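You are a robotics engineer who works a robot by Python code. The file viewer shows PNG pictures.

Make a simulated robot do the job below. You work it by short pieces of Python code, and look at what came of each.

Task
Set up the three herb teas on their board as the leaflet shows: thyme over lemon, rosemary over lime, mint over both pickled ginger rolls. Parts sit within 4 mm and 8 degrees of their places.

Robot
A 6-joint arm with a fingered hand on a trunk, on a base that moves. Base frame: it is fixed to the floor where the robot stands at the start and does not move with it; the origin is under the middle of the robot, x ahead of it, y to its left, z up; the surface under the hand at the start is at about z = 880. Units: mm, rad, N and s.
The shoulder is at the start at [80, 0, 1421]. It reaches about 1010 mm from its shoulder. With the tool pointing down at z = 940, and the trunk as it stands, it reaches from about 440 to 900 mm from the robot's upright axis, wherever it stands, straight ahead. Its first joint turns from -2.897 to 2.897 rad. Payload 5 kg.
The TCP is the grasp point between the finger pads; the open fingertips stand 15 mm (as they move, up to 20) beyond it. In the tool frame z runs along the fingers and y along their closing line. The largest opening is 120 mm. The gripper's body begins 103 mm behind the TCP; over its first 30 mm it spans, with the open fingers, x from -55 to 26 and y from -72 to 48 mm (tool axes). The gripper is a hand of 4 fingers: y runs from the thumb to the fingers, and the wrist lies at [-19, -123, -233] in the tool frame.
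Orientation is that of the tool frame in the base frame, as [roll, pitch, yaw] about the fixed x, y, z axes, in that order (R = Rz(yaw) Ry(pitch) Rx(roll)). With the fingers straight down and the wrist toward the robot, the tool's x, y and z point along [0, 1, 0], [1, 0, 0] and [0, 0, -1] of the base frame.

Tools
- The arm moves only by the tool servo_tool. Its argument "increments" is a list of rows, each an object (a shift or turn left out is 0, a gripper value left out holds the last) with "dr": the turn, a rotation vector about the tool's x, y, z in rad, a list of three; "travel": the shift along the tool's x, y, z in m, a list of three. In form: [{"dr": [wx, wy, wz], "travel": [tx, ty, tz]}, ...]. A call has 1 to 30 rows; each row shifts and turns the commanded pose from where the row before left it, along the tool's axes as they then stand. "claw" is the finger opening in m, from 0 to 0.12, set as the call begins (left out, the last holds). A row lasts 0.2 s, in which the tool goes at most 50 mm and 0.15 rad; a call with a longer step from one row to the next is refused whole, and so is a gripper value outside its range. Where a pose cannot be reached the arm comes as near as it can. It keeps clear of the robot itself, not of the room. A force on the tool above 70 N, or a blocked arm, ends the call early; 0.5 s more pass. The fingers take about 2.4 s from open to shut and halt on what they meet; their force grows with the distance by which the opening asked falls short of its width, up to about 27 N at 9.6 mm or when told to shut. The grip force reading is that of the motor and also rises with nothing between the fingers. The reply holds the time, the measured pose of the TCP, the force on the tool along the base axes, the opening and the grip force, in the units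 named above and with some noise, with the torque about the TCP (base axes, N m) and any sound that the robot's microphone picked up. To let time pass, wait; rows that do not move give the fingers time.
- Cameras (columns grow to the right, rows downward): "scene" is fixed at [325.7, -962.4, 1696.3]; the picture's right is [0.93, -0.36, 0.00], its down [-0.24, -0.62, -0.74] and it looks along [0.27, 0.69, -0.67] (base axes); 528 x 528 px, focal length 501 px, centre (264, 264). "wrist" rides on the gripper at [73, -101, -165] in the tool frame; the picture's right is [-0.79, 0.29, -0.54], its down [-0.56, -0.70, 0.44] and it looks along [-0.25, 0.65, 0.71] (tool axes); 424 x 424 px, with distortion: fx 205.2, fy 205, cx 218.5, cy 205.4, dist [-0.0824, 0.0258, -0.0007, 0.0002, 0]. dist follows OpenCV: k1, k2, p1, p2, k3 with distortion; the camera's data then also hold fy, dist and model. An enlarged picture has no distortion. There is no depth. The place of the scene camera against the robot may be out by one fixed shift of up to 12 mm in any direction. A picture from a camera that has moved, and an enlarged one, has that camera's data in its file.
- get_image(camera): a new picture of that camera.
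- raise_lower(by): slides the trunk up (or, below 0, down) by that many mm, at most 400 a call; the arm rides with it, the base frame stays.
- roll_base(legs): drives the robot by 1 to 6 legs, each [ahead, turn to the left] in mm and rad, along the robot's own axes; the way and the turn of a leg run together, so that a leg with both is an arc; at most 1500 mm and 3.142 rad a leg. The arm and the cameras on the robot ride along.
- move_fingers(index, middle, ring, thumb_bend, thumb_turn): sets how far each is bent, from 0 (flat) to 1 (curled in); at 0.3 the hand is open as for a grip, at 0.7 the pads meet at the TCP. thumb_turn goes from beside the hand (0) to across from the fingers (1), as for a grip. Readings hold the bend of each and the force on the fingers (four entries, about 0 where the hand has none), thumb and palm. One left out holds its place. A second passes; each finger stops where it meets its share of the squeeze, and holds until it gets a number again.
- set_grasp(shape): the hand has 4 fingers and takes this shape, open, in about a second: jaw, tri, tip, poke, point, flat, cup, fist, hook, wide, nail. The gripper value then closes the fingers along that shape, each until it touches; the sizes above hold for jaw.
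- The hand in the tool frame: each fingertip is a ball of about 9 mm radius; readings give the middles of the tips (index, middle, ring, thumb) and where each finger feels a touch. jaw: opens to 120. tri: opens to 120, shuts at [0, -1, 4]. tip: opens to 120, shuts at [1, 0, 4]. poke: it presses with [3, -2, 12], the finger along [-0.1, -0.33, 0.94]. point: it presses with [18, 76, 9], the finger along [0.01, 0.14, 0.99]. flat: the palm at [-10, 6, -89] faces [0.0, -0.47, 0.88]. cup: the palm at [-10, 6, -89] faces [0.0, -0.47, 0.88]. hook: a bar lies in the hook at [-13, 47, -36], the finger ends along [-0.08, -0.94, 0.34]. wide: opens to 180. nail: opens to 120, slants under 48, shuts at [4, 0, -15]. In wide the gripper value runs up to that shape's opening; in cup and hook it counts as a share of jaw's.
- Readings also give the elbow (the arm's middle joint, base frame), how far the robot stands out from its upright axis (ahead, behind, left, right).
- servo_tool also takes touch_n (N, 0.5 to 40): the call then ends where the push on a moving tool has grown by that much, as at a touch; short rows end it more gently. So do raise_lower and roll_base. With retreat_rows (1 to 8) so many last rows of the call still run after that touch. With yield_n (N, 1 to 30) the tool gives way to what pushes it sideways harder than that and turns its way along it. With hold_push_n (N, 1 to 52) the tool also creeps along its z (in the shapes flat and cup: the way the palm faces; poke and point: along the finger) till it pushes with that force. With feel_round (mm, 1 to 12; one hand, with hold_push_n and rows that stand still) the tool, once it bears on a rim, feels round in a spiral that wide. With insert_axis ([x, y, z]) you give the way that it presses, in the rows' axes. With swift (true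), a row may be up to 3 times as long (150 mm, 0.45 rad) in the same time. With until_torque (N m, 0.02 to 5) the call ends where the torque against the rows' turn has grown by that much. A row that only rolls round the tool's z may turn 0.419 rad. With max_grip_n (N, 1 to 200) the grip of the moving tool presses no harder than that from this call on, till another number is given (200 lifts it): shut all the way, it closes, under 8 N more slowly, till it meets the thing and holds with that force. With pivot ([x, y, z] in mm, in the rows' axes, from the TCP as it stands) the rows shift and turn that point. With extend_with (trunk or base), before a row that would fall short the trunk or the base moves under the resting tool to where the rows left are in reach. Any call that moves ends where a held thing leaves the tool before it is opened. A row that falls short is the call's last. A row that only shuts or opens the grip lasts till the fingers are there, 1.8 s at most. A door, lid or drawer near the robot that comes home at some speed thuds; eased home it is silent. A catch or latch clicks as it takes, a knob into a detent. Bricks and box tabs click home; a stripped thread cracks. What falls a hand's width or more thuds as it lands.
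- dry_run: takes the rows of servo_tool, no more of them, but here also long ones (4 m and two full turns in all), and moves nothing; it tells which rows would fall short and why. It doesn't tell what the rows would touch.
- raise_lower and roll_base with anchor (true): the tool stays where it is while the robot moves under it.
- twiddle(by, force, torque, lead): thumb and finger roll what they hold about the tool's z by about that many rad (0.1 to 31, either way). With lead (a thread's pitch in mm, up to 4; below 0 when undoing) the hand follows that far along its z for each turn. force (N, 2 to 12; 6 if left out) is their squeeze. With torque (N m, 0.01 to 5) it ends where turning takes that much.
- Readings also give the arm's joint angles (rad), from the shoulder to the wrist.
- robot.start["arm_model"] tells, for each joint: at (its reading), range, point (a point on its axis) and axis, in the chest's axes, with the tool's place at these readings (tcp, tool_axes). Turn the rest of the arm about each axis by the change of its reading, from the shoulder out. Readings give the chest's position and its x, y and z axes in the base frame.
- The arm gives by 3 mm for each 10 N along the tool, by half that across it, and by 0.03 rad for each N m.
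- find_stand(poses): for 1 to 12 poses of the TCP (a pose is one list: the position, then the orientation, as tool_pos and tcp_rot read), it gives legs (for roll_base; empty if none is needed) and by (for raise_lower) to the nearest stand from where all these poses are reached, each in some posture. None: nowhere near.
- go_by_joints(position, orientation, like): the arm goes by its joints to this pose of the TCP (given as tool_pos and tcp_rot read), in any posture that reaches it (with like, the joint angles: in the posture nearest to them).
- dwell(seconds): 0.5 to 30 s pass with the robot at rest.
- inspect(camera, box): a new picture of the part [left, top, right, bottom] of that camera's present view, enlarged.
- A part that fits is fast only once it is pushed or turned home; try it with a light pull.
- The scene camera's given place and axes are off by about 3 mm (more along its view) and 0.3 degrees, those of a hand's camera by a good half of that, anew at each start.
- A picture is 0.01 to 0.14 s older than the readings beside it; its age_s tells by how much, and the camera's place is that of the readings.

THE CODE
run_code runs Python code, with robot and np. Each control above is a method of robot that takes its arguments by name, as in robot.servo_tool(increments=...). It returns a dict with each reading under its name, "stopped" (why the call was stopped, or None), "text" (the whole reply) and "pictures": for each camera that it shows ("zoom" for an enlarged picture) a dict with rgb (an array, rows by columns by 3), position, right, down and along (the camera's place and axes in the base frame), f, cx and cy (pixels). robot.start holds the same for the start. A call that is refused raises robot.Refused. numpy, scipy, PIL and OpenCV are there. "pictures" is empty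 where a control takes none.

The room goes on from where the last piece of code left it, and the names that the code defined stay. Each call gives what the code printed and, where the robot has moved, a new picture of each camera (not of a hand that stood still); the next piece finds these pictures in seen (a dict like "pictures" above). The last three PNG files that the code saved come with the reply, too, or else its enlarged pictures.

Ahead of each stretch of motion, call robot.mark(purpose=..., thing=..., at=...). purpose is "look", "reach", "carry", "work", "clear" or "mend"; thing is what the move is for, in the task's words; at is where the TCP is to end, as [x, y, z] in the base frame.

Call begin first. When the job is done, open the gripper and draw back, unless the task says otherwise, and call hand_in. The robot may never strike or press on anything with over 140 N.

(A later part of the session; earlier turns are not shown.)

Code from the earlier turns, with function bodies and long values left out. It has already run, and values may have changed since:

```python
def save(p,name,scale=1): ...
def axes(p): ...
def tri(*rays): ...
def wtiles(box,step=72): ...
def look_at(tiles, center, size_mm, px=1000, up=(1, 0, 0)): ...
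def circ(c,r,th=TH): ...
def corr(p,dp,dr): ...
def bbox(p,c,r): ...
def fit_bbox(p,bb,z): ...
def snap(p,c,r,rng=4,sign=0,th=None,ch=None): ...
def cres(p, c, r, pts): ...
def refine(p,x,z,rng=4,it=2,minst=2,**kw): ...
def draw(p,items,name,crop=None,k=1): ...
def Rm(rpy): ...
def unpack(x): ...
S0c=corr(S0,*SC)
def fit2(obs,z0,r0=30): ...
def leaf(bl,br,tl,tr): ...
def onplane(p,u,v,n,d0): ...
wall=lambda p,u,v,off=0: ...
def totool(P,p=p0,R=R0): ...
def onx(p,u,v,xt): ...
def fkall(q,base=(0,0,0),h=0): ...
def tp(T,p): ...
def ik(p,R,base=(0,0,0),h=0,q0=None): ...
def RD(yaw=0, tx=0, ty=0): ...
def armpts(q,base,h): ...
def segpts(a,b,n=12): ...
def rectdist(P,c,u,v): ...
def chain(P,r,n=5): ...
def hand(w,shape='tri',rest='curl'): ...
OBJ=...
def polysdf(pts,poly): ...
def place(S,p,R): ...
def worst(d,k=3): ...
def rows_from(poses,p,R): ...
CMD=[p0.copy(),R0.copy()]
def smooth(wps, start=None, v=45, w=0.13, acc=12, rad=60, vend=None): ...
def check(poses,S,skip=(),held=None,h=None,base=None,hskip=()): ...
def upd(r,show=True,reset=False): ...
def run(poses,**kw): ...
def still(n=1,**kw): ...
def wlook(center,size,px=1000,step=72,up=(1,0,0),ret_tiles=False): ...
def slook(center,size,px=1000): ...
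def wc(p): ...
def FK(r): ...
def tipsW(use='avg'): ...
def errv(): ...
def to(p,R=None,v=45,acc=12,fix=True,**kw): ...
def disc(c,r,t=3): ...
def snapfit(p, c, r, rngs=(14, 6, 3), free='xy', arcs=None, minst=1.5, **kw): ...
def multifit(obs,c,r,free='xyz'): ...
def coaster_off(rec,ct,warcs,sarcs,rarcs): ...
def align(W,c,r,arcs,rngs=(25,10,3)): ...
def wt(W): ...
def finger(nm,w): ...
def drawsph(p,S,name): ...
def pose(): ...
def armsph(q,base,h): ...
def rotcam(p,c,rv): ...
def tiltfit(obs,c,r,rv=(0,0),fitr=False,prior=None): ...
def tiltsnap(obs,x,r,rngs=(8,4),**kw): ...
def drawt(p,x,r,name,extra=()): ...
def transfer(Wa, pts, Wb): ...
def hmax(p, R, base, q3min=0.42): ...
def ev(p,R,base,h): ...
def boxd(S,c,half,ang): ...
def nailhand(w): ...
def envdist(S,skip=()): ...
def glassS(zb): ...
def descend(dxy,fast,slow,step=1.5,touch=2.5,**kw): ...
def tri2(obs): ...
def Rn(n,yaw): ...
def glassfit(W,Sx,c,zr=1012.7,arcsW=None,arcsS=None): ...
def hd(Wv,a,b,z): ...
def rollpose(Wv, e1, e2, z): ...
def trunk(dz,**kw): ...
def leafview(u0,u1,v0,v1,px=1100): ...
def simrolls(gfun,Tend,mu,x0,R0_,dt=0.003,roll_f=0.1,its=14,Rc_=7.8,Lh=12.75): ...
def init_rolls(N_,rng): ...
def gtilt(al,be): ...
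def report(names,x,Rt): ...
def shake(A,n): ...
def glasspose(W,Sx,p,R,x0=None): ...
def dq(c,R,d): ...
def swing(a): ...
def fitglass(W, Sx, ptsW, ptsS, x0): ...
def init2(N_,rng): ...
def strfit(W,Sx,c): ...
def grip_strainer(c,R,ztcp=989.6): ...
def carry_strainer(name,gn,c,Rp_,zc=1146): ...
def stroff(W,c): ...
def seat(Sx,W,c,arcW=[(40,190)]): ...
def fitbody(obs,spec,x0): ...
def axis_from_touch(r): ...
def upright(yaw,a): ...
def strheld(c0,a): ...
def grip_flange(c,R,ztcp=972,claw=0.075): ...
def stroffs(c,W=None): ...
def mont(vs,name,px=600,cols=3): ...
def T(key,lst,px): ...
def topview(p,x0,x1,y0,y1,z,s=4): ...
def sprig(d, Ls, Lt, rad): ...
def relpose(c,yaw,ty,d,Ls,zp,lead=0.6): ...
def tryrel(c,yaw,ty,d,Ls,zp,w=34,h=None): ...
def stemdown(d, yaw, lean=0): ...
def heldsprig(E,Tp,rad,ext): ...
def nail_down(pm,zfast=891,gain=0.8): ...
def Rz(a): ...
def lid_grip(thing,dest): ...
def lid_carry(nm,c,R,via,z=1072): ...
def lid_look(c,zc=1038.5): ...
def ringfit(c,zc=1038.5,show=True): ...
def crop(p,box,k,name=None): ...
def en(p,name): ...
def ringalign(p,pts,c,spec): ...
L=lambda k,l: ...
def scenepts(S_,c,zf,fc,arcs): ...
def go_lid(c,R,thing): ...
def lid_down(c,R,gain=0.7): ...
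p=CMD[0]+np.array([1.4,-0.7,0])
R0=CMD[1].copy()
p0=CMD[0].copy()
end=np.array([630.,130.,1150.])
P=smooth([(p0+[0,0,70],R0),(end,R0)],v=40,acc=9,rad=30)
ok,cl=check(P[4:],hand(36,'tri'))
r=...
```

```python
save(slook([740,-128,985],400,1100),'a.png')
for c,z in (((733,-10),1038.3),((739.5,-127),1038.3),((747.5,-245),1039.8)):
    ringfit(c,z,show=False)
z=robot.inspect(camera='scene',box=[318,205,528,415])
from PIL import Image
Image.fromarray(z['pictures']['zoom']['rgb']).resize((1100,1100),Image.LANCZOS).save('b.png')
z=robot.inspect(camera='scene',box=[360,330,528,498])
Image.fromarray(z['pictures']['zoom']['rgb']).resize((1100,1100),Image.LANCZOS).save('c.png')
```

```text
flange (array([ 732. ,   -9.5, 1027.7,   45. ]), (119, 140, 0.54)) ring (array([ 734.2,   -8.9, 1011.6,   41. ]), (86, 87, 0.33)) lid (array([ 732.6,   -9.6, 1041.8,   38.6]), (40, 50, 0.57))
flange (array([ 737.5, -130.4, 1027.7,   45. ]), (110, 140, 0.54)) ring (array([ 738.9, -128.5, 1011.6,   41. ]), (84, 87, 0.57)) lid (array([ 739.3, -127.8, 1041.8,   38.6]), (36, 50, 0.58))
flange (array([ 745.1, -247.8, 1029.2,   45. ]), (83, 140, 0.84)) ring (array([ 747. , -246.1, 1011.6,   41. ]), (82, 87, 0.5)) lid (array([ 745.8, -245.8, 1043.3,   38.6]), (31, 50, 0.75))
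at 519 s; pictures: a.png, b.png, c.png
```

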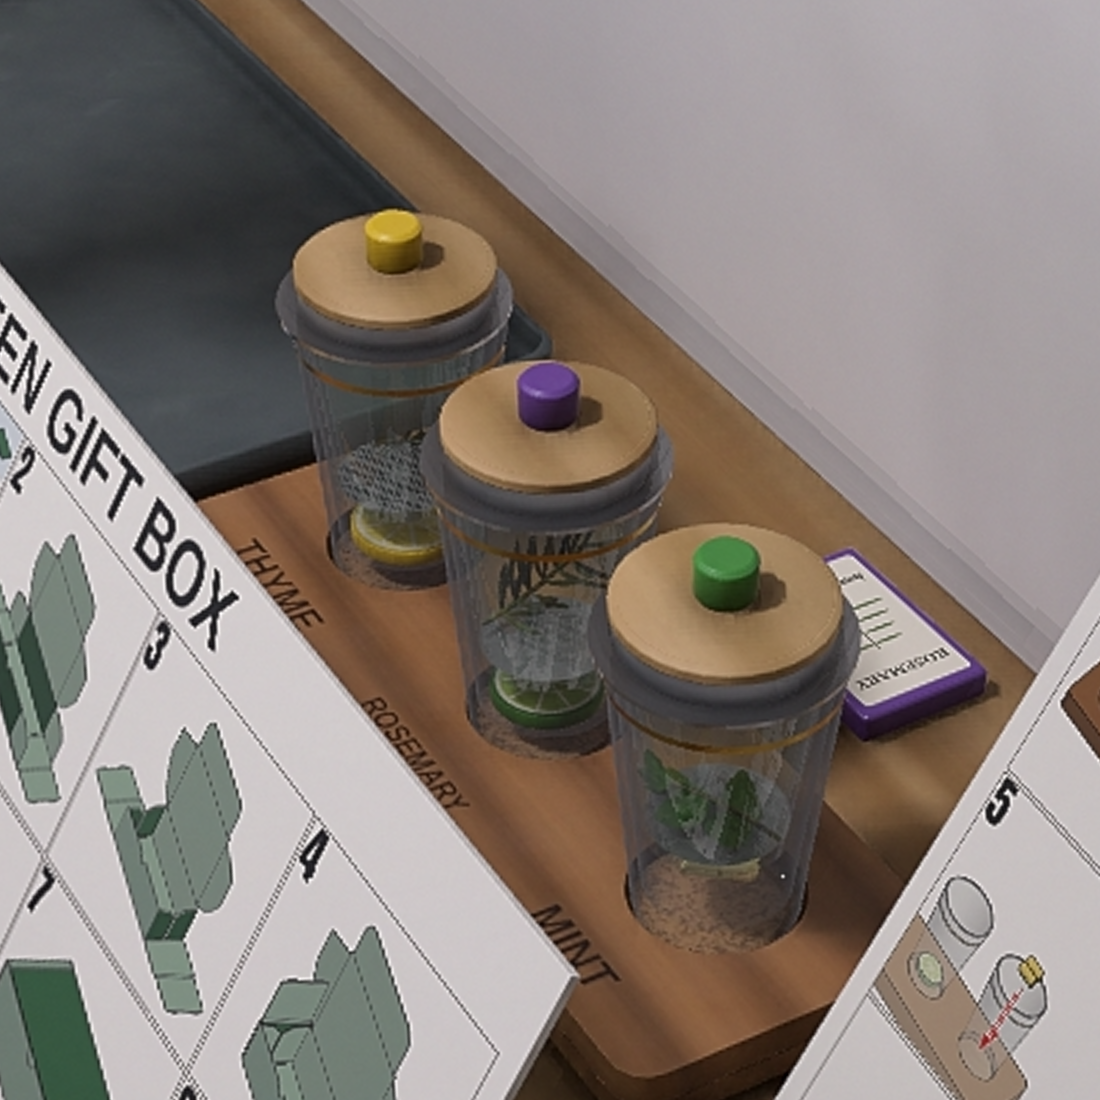

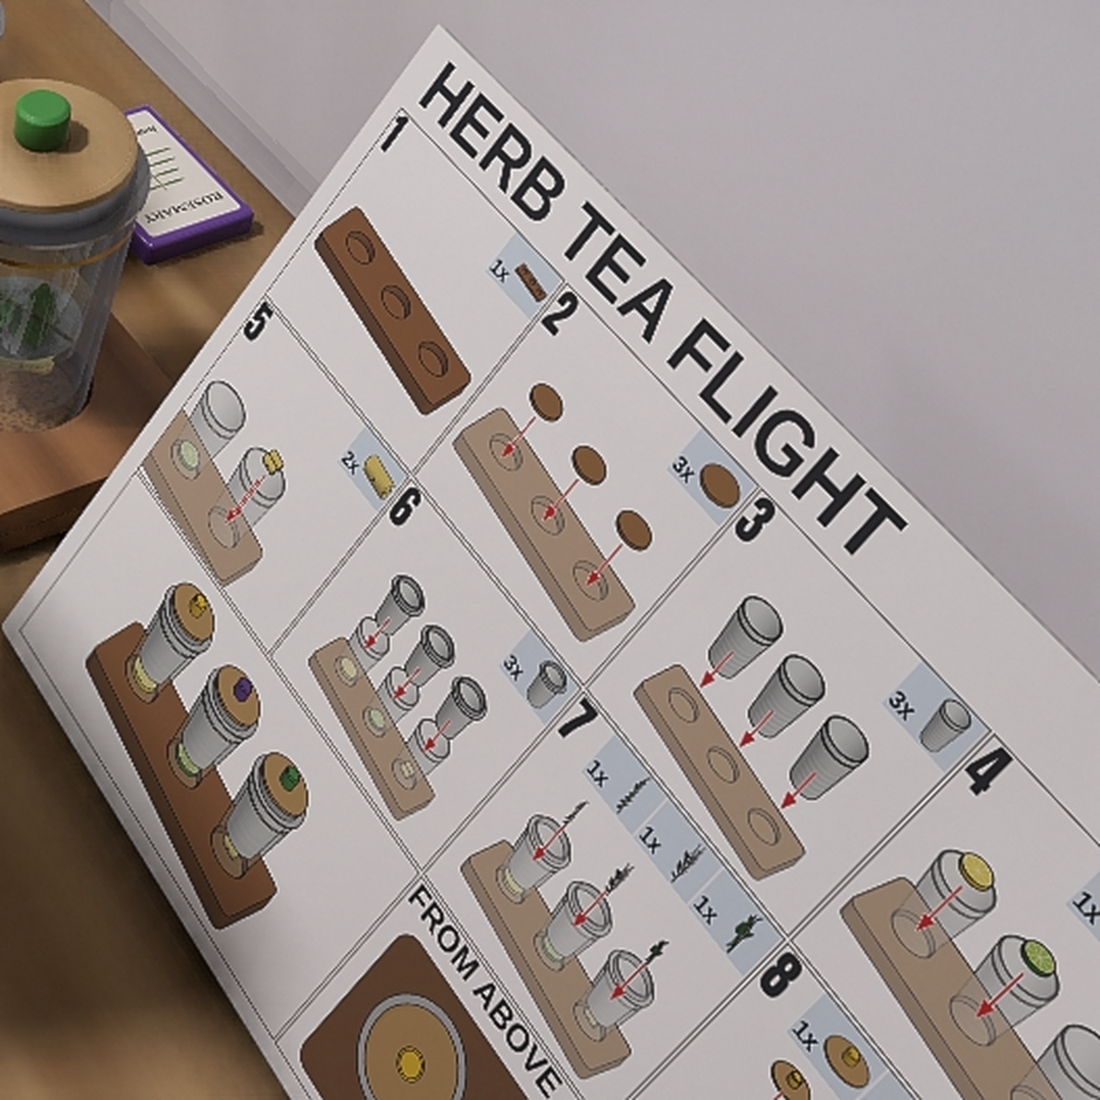

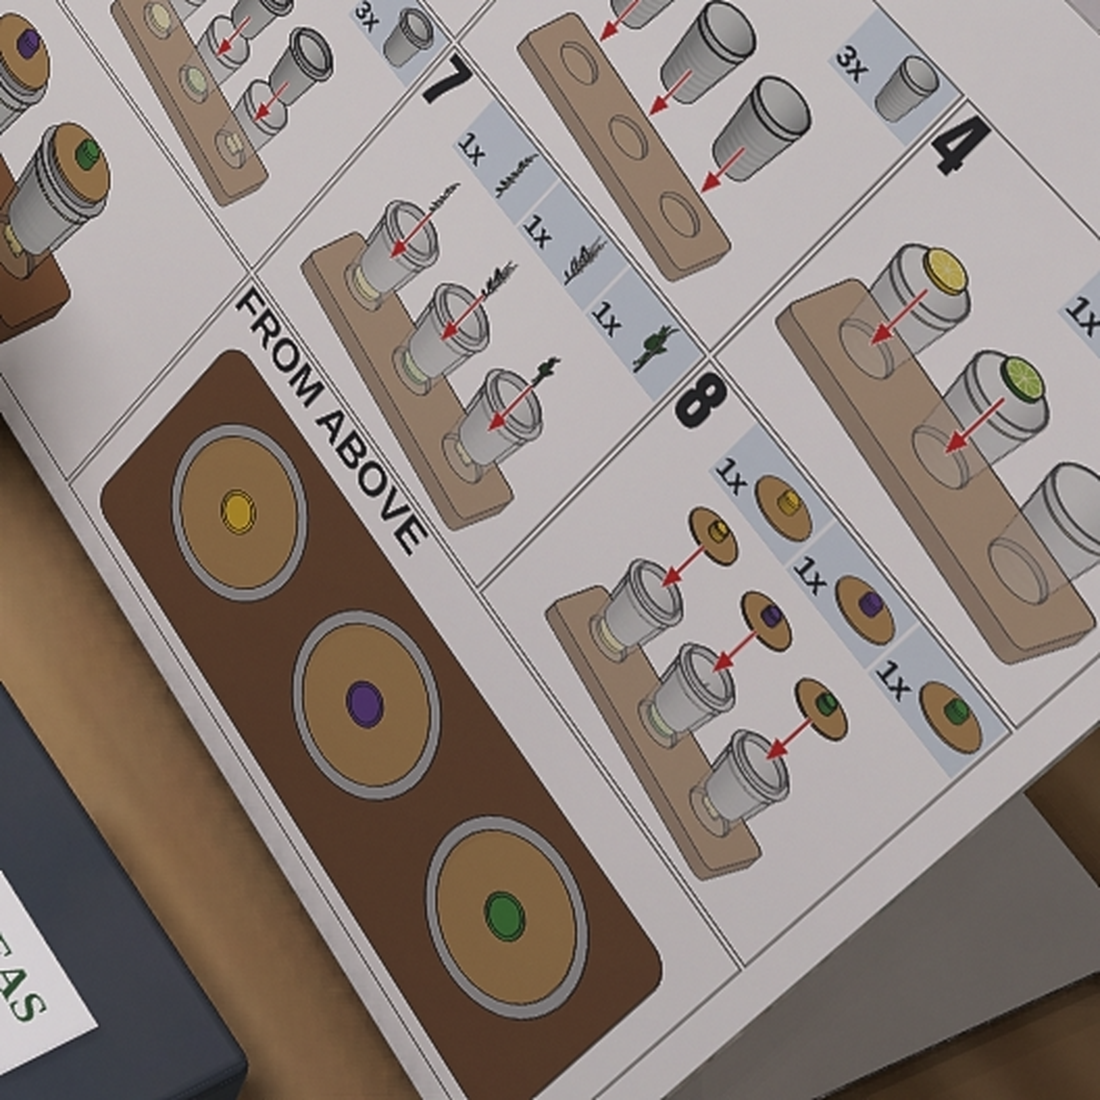

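```python
outs=[]
for c,n in (((739.5,-127.5),'a.png'),((747.,-245.),'b.png')):
    Sx=slook([*c,1030],125,1100)
    save(Sx,n)
Sx=slook([747.5,-245,935],110,1100); save(Sx,'c.png')
```

```text
at 519 s; pictures: a.png, b.png, c.png
```

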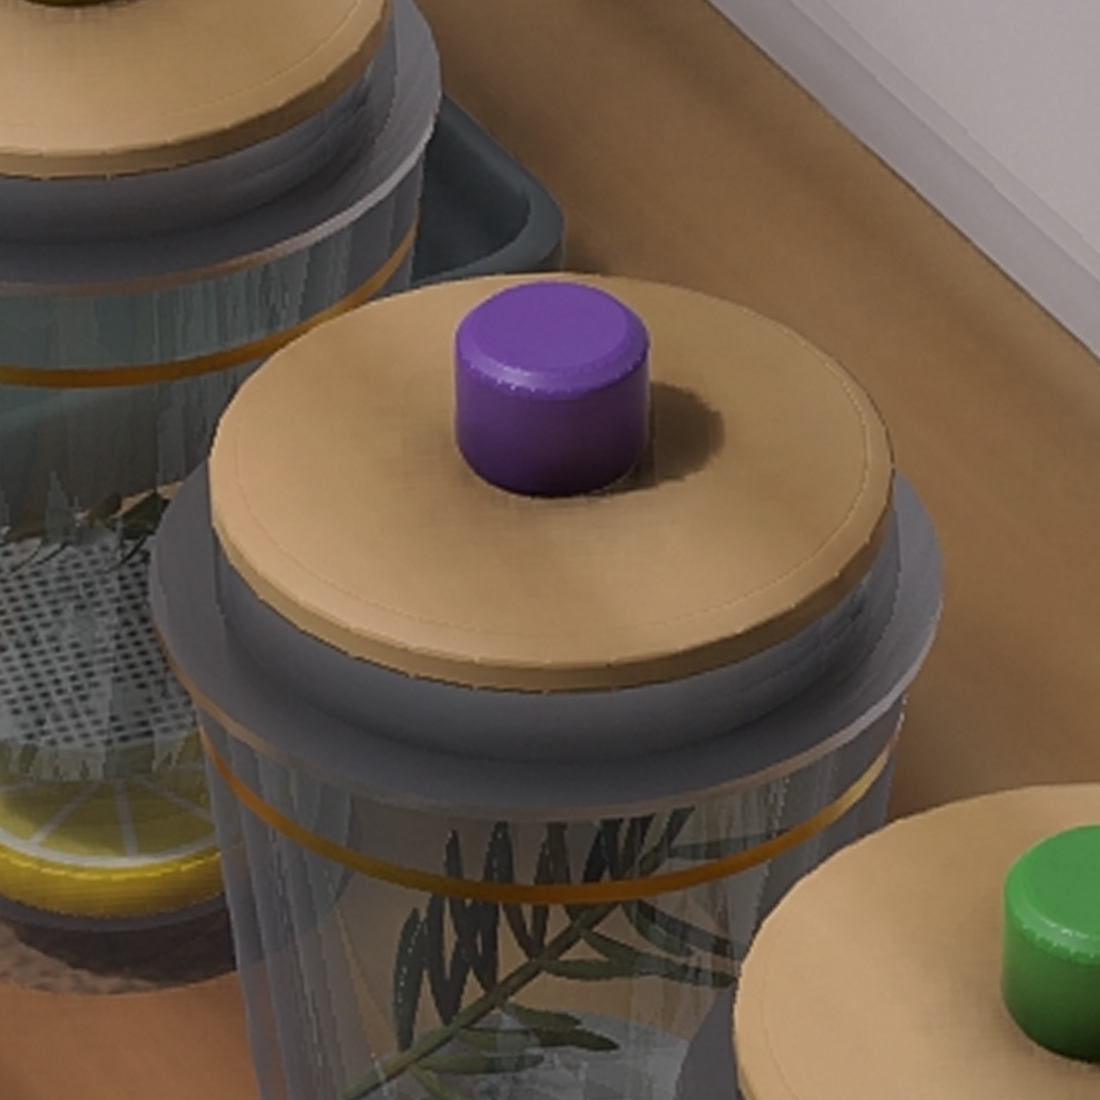

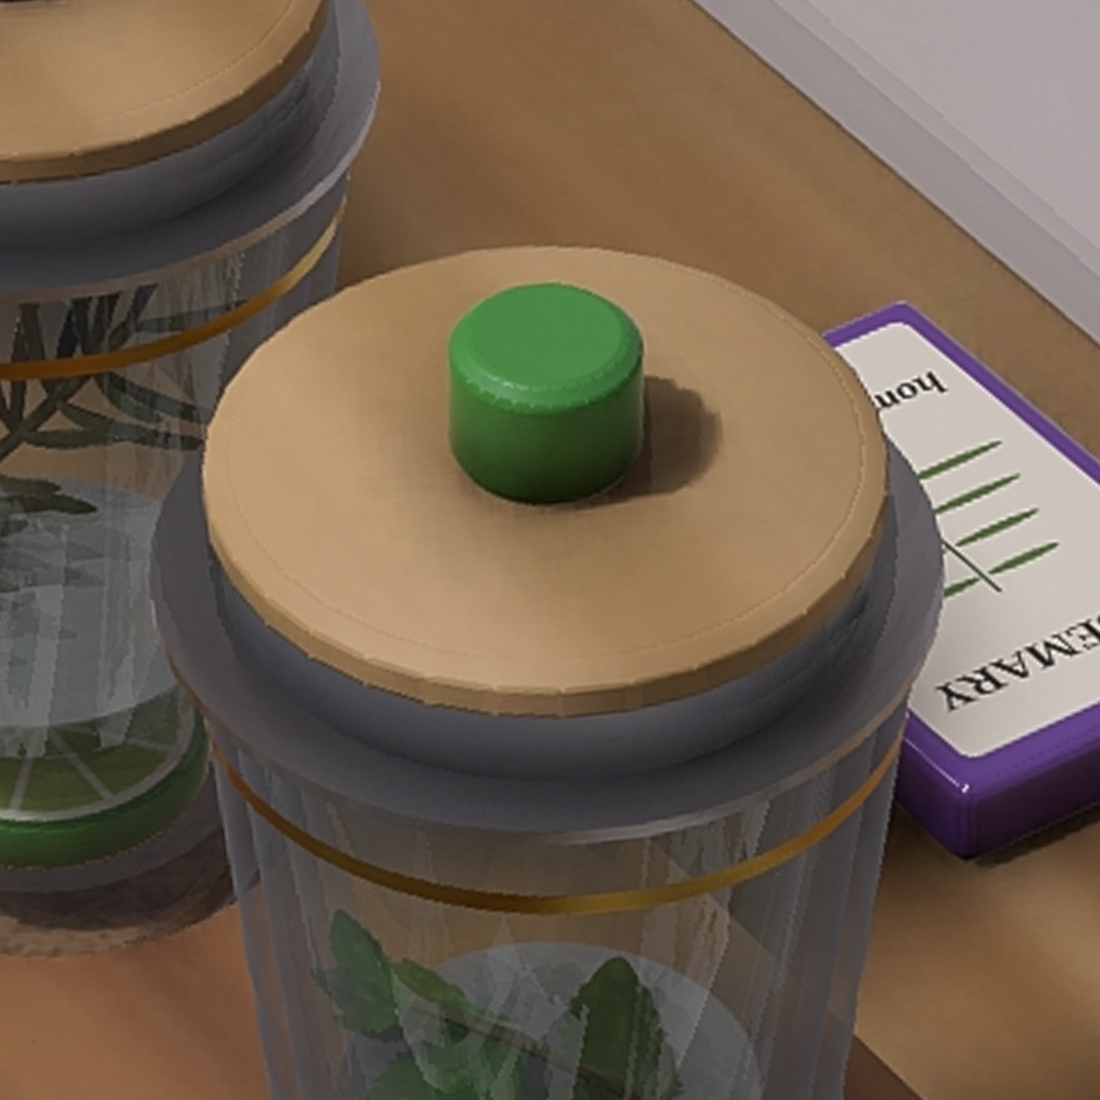

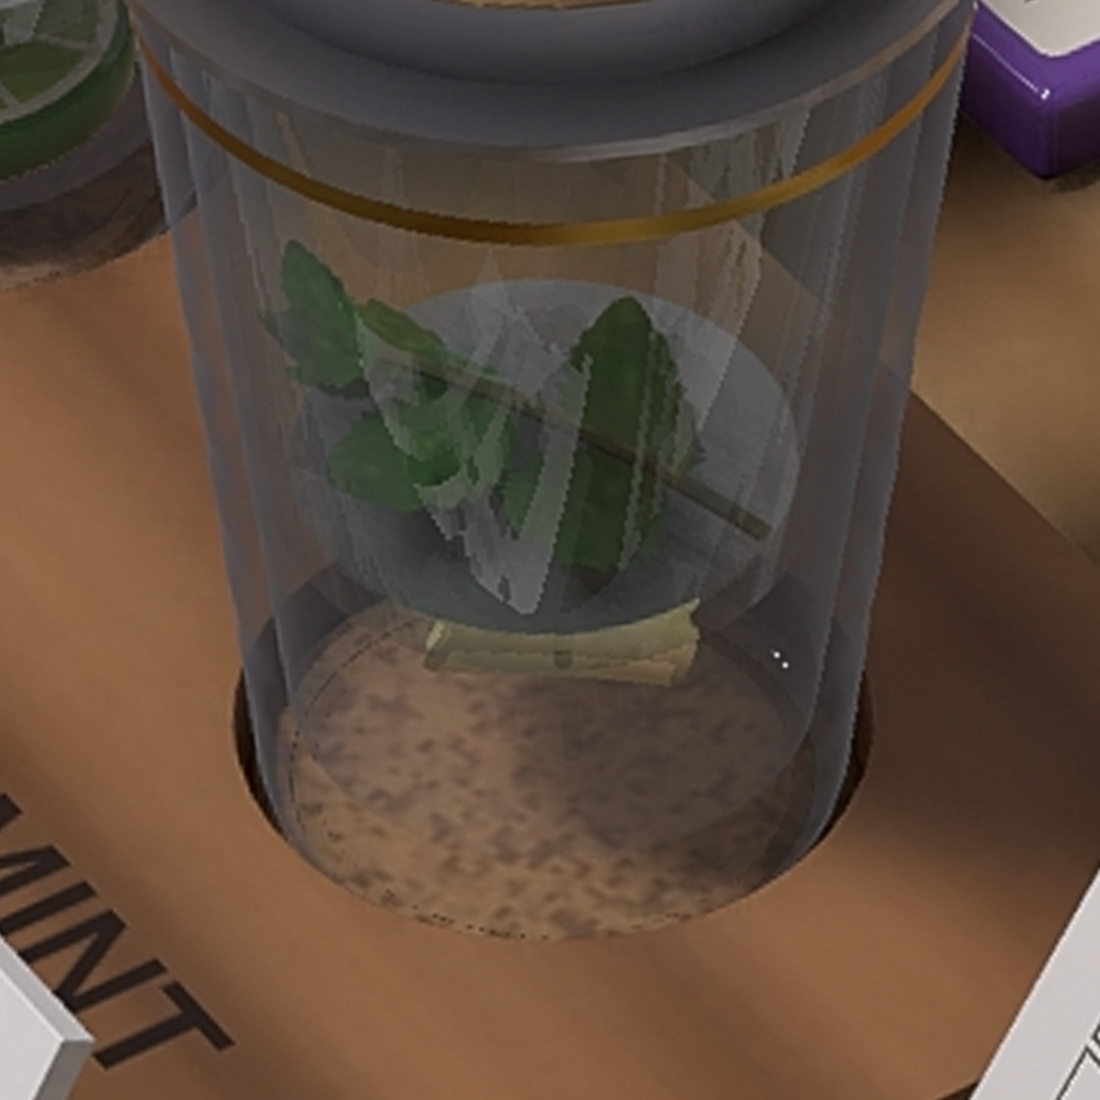

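```python
REC=[np.array([733.3,-10.9]),np.array([740.6,-127.8]),np.array([747.9,-244.9])]
cam=S0c['position']
SS=[slook([*c,1030],125,1100) for c in REC]
def edge(Sx,c,z,r,a0,a1,rg=(16,8,4)):
    # shift along the view (and sideways) that fits an arc, angles from the view direction (0 = far side)
    d=np.array(c)-cam[:2]; d/=np.linalg.norm(d); h=np.degrees(np.arctan2(d[1],d[0])); rt=np.array([d[1],-d[0]])
    v,pts,st=snapfit(Sx,[*c,z],r,rngs=rg,free='xy',arcs=[(h+a,h+b) for a,b in zip(a0,a1)])
    return v,pts,st,d,rt
res=[]
for k,(Sx,c,g) in enumerate(zip(SS,REC,([732.5,-9.5],[738.3,-129],[746,-246.5]))):
    L=[]
    for name,z,r,a0,a1,rg in (('lid far',1041.8,38.4,[-70,25],[-25,70],(14,8,4)),('lid near',1038.3,38.6,[120],[240],(14,8,4)),('knob far',1057.3,10.0,[-70],[70],(14,8,4)),('knob base',1042.3,11.0,[120],[240],(14,8,4)),('flange near',1027.7,45,[110],[250],(14,8,4)),('ring',1011.6,41,[120],[240],(10,4))):
        v,pts,st,d,rt=edge(Sx,g,z,r,a0,a1,rg)
        e=v[:2]-c
        print(k+1,'%-12s along %5.1f right %5.1f'%(name,e@d,e@rt),st)
        L.append((v[:3],r))
    draw(Sx,L,'abc'[k]+'.png')
```

```text
1 lid far      along   1.5 right  -1.1 (58, 60, 0.54)
1 lid near     along   1.0 right  -0.7 (58, 80, 0.76)
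1 knob far     along   5.8 right  -1.0 (59, 94, 0.68)
1 knob base    along   4.4 right  -2.3 (38, 80, 0.59)
1 flange near  along   0.8 right  -1.7 (88, 94, 0.62)
1 ring         along   2.2 right   0.1 (79, 80, 0.57)
2 lid far      along   0.2 right  -1.1 (60, 60, 0.51)
2 lid near     along  -0.3 right  -0.6 (58, 80, 0.82)
2 knob far     along   3.5 right  -1.1 (67, 94, 0.56)
2 knob base    along   1.1 right  -1.7 (32, 80, 0.71)
2 flange near  along  -3.6 right  -1.6 (83, 94, 0.55)
2 ring         along  -1.4 right  -1.2 (76, 80, 0.61)
3 lid far      along   2.3 right  -1.1 (54, 60, 0.81)
3 lid near     along  -1.4 right  -0.7 (51, 80, 0.57)
3 knob far     along   2.2 right  -0.4 (30, 94, 0.54)
3 knob base    along   1.1 right  -2.2 (31, 80, 0.76)
3 flange near  along  -2.3 right  -0.7 (59, 94, 0.59)
3 ring         along  -1.5 right  -0.1 (72, 80, 0.56)
at 519 s; pictures: a.png, b.png, c.png
```

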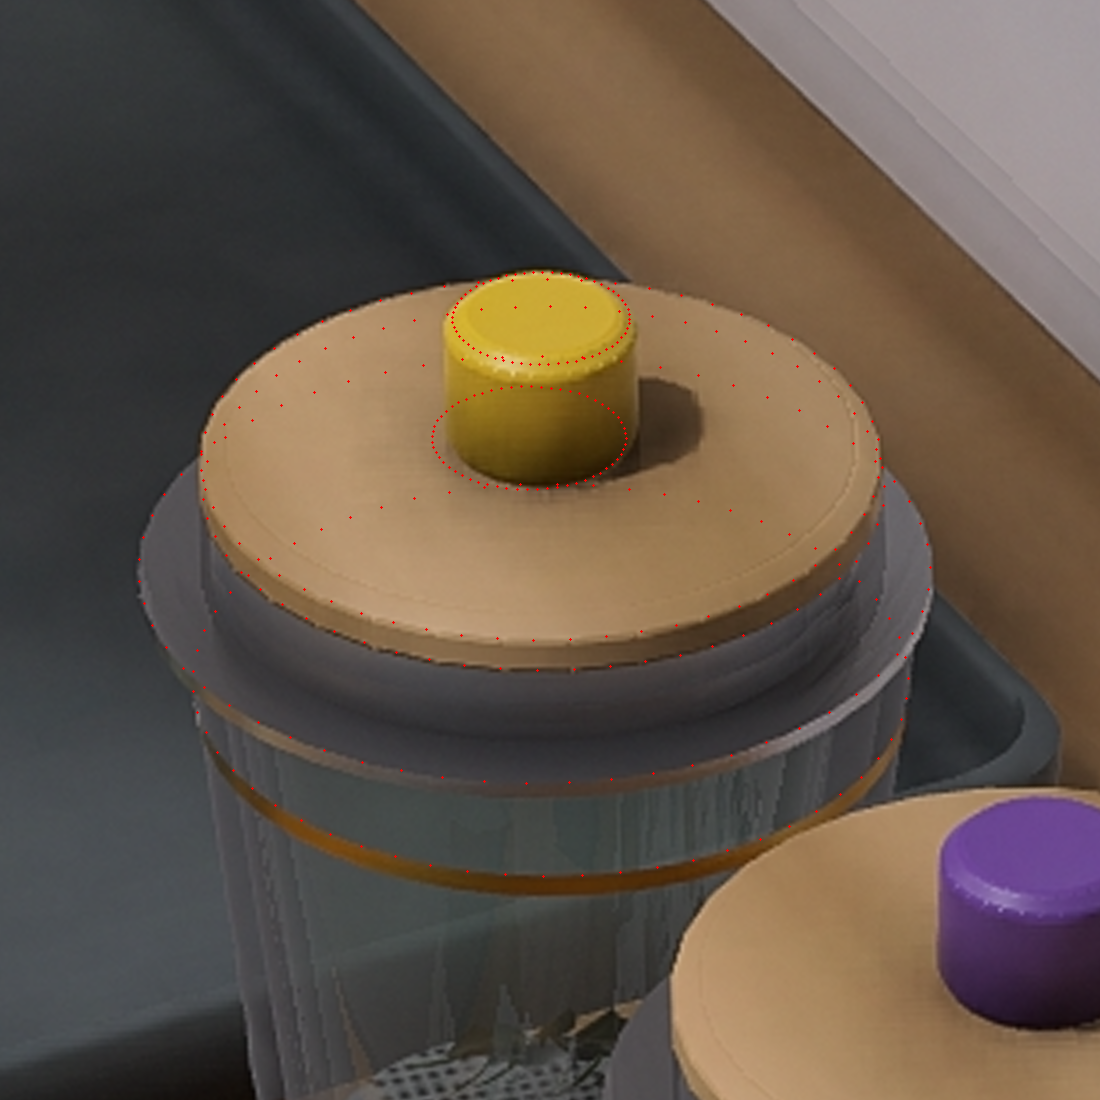

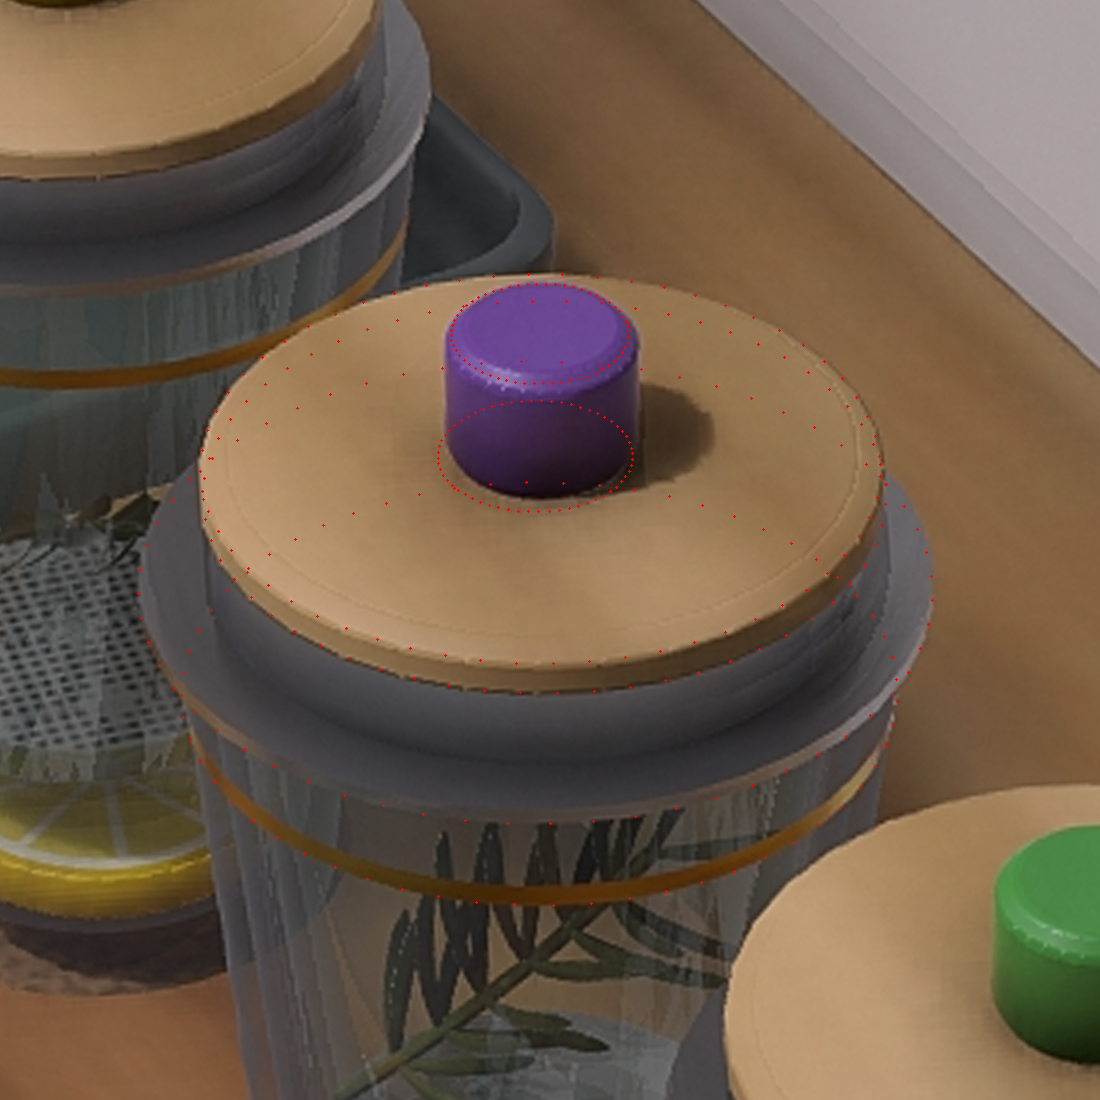

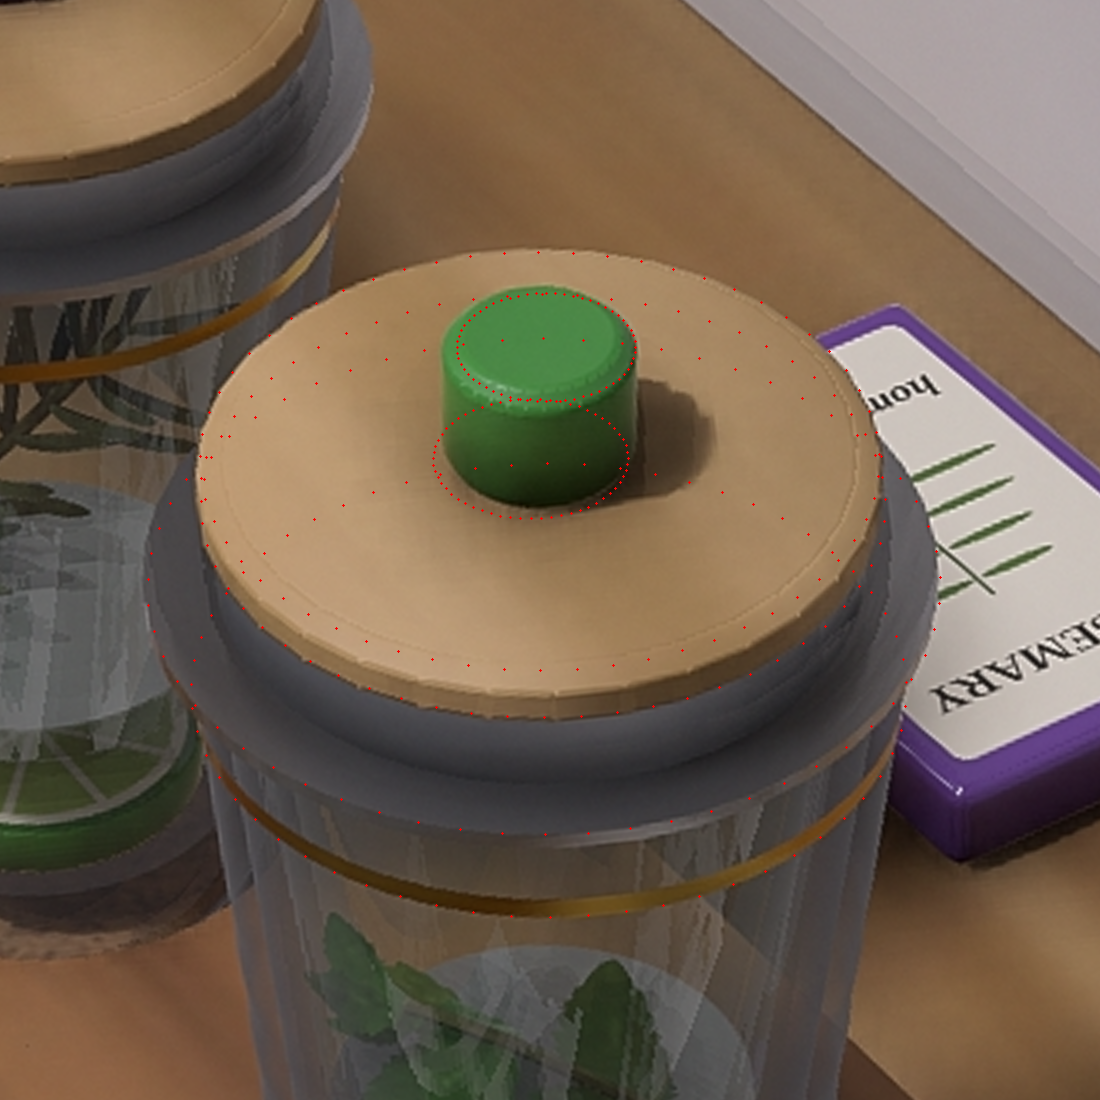

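```python
ok,cl=check([(CMD[0],CMD[1])],hand(120,'tri'))
if ok and cl>30:
    robot.mark(purpose='clear',thing='herb teas on their board',at=[float(v) for v in CMD[0]])
    r=still(1,claw=0.12)
save(slook([740,-128,985],400,1100),'a.png')
```

```text
rows 1 ikerr 0.0 q3min 2.11 q5max 1.99 dq 0.00 [('L1', 114.9), ('I1', 118.9), ('G1', 126.5), ('gift', 151.7)]
stop: None | pos [ 630.9  130.5 1147.2] err [ 0.9  0.5 -2.8] rot err [0.0, 0.0, -0.0] F [0.4, -0.1, 0.0] open 119.7 grip 0.1 h 32 t 521.2
   tips [[11.4, 68.2, 3.4], [-10.7, 69.0, 6.0], [-33.5, -7.7, -65.2], [-0.1, -69.5, 2.0]] ff [0.1, 0.0, 0.0, 0.1, 0.0, 0.0] {'stopped': None, 'text': "time_s: 521.2\ntool_pos: [630.9, 130.5, 1147.2]\ntcp_rot: [-3.14, -0.001, 1.048]\ncontact_force: [0.4, -0.1, 0.0]\nmean force: [-0.2, 0.04, -0.01]\ntorque: [0.01, 0.0, 0.01]\nopening: 119.7\ngripper_force: 0.1\nshape: tri\nbend: [0.3, 0.3, 0.95, 0.3, 0.97]\nfinger forces: [0.1, 0.0, 0.0, 0.1, 0.0, 0.0]\nfingertips: [[11.4, 68.2, 3.4], [-10.7, 69.0, 6.0], [-33.5, -7.7, -65.2], [-0.1, -69.5, 2.0]]\njoint angles: [0.033, 0.49, 0.0, 2.103, -0.298, -1.986, 0.257]\nelbow: [304.2, 187.0, 1110.4]\njoints allow a turn about the tool's z of: [0.175, -1.047]\ntrunk travel left (down, up): [-731.0, 109.0]\nrobot x, y, heading: [-0.8, 204.3, -0.028]\nstands out: [713.0, 296.0, 338.0, 338.0]\nchest position: [-0.2, 202.6, 1453.0]\nchest axes: [[0.9996, -0.0271, -0.0001], [0.0271, 0.9996, 0.0], [0.0001, 0.0, 1.0]]", 'time_s': 521.2, 'tool_pos': [630.9, 130.5, 1147.2], 'tcp_rot': [-3.14, -0.001, 1.048], 'contact_force': [0.4, -0.1, 0.0], 'mean force': [-0.2, 0.04, -0.01], 'torque': [0.01, 0.0, 0.01], 'opening': 119.7, 'gripper_force': 0.1, 'shape': 'tri', 'bend': [0.3, 0.3, 0.95, 0.3, 0.97], 'finger forces': [0.1, 0.0, 0.0, 0.1, 0.0, 0.0], 'fingertips':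 [[11.4, 68.2, 3.4], [-10.7, 69.0, 6.0], [-33.5, -7.7, -65.2], [-0.1, -69.5, 2.0]], 'joint angles': [0.033, 0.49, 0.0, 2.103, -0.298, -1.986, 0.257], 'elbow': [304.2, 187.0, 1110.4], "joints allow a turn about the tool's z of": [0.175, -1.047], 'trunk travel left (down, up)': [-731.0, 109.0], 'robot x, y, heading': [-0.8, 204.3, -0.028], 'stands out': [713.0, 296.0, 338.0, 338.0], 'chest position': [-0.2, 202.6, 1453.0], 'chest axes': [[0.9996, -0.0271, -0.0001], [0.0271, 0.9996, 0.0], [0.0001, 0.0, 1.0]]}
at 521 s; pictures: scene, wrist, a.png
```

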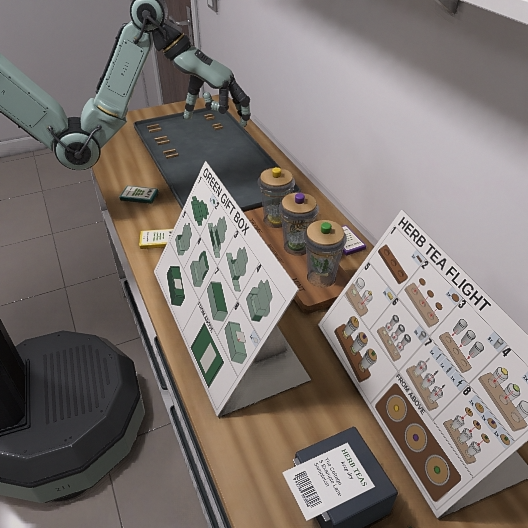

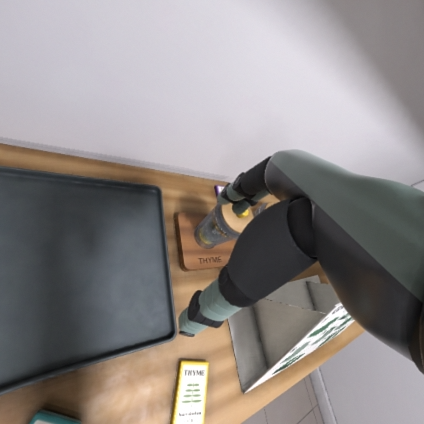

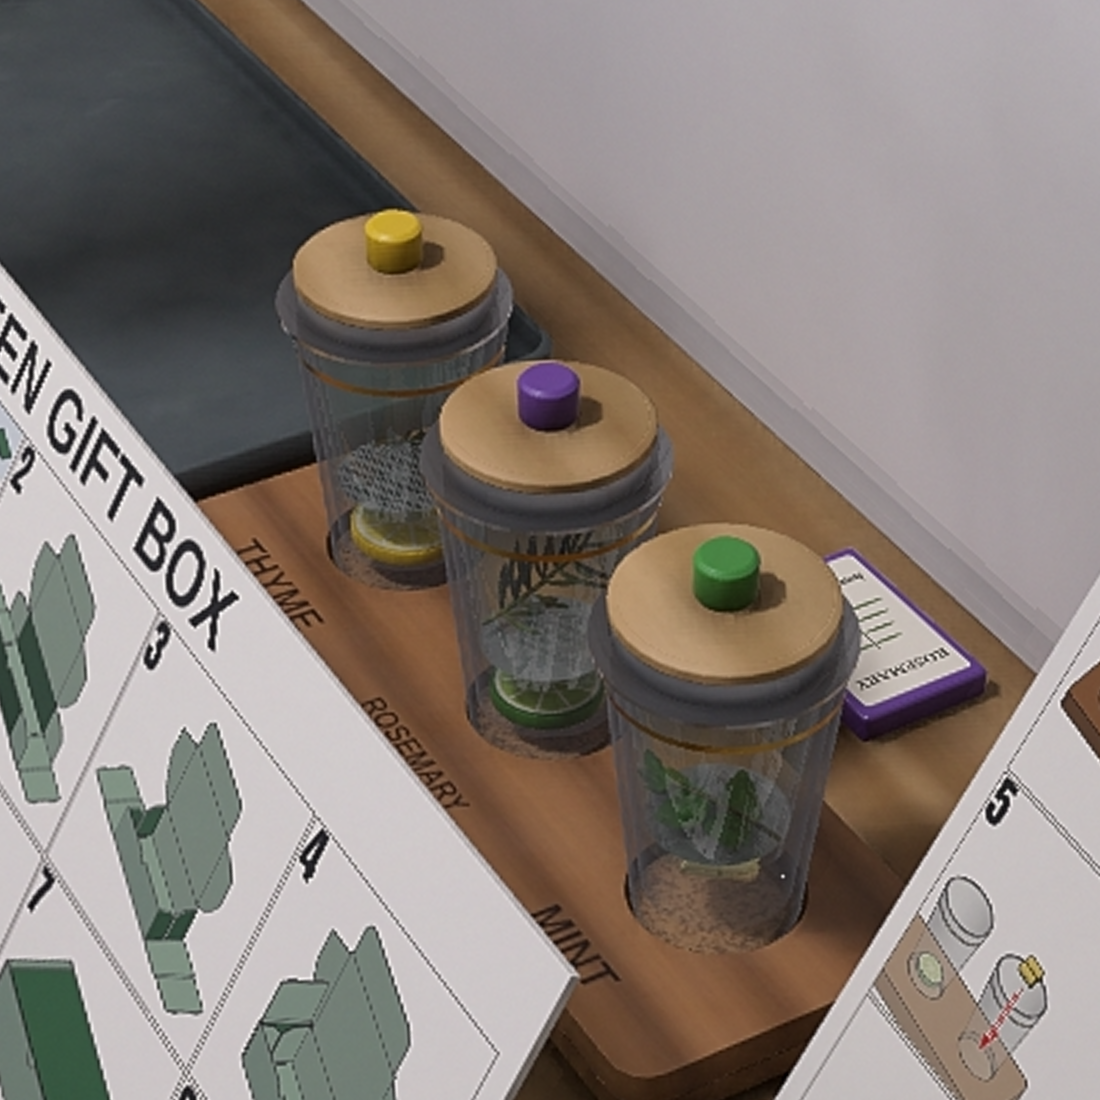

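Request:
hand_in()

```text
Handed in.
```

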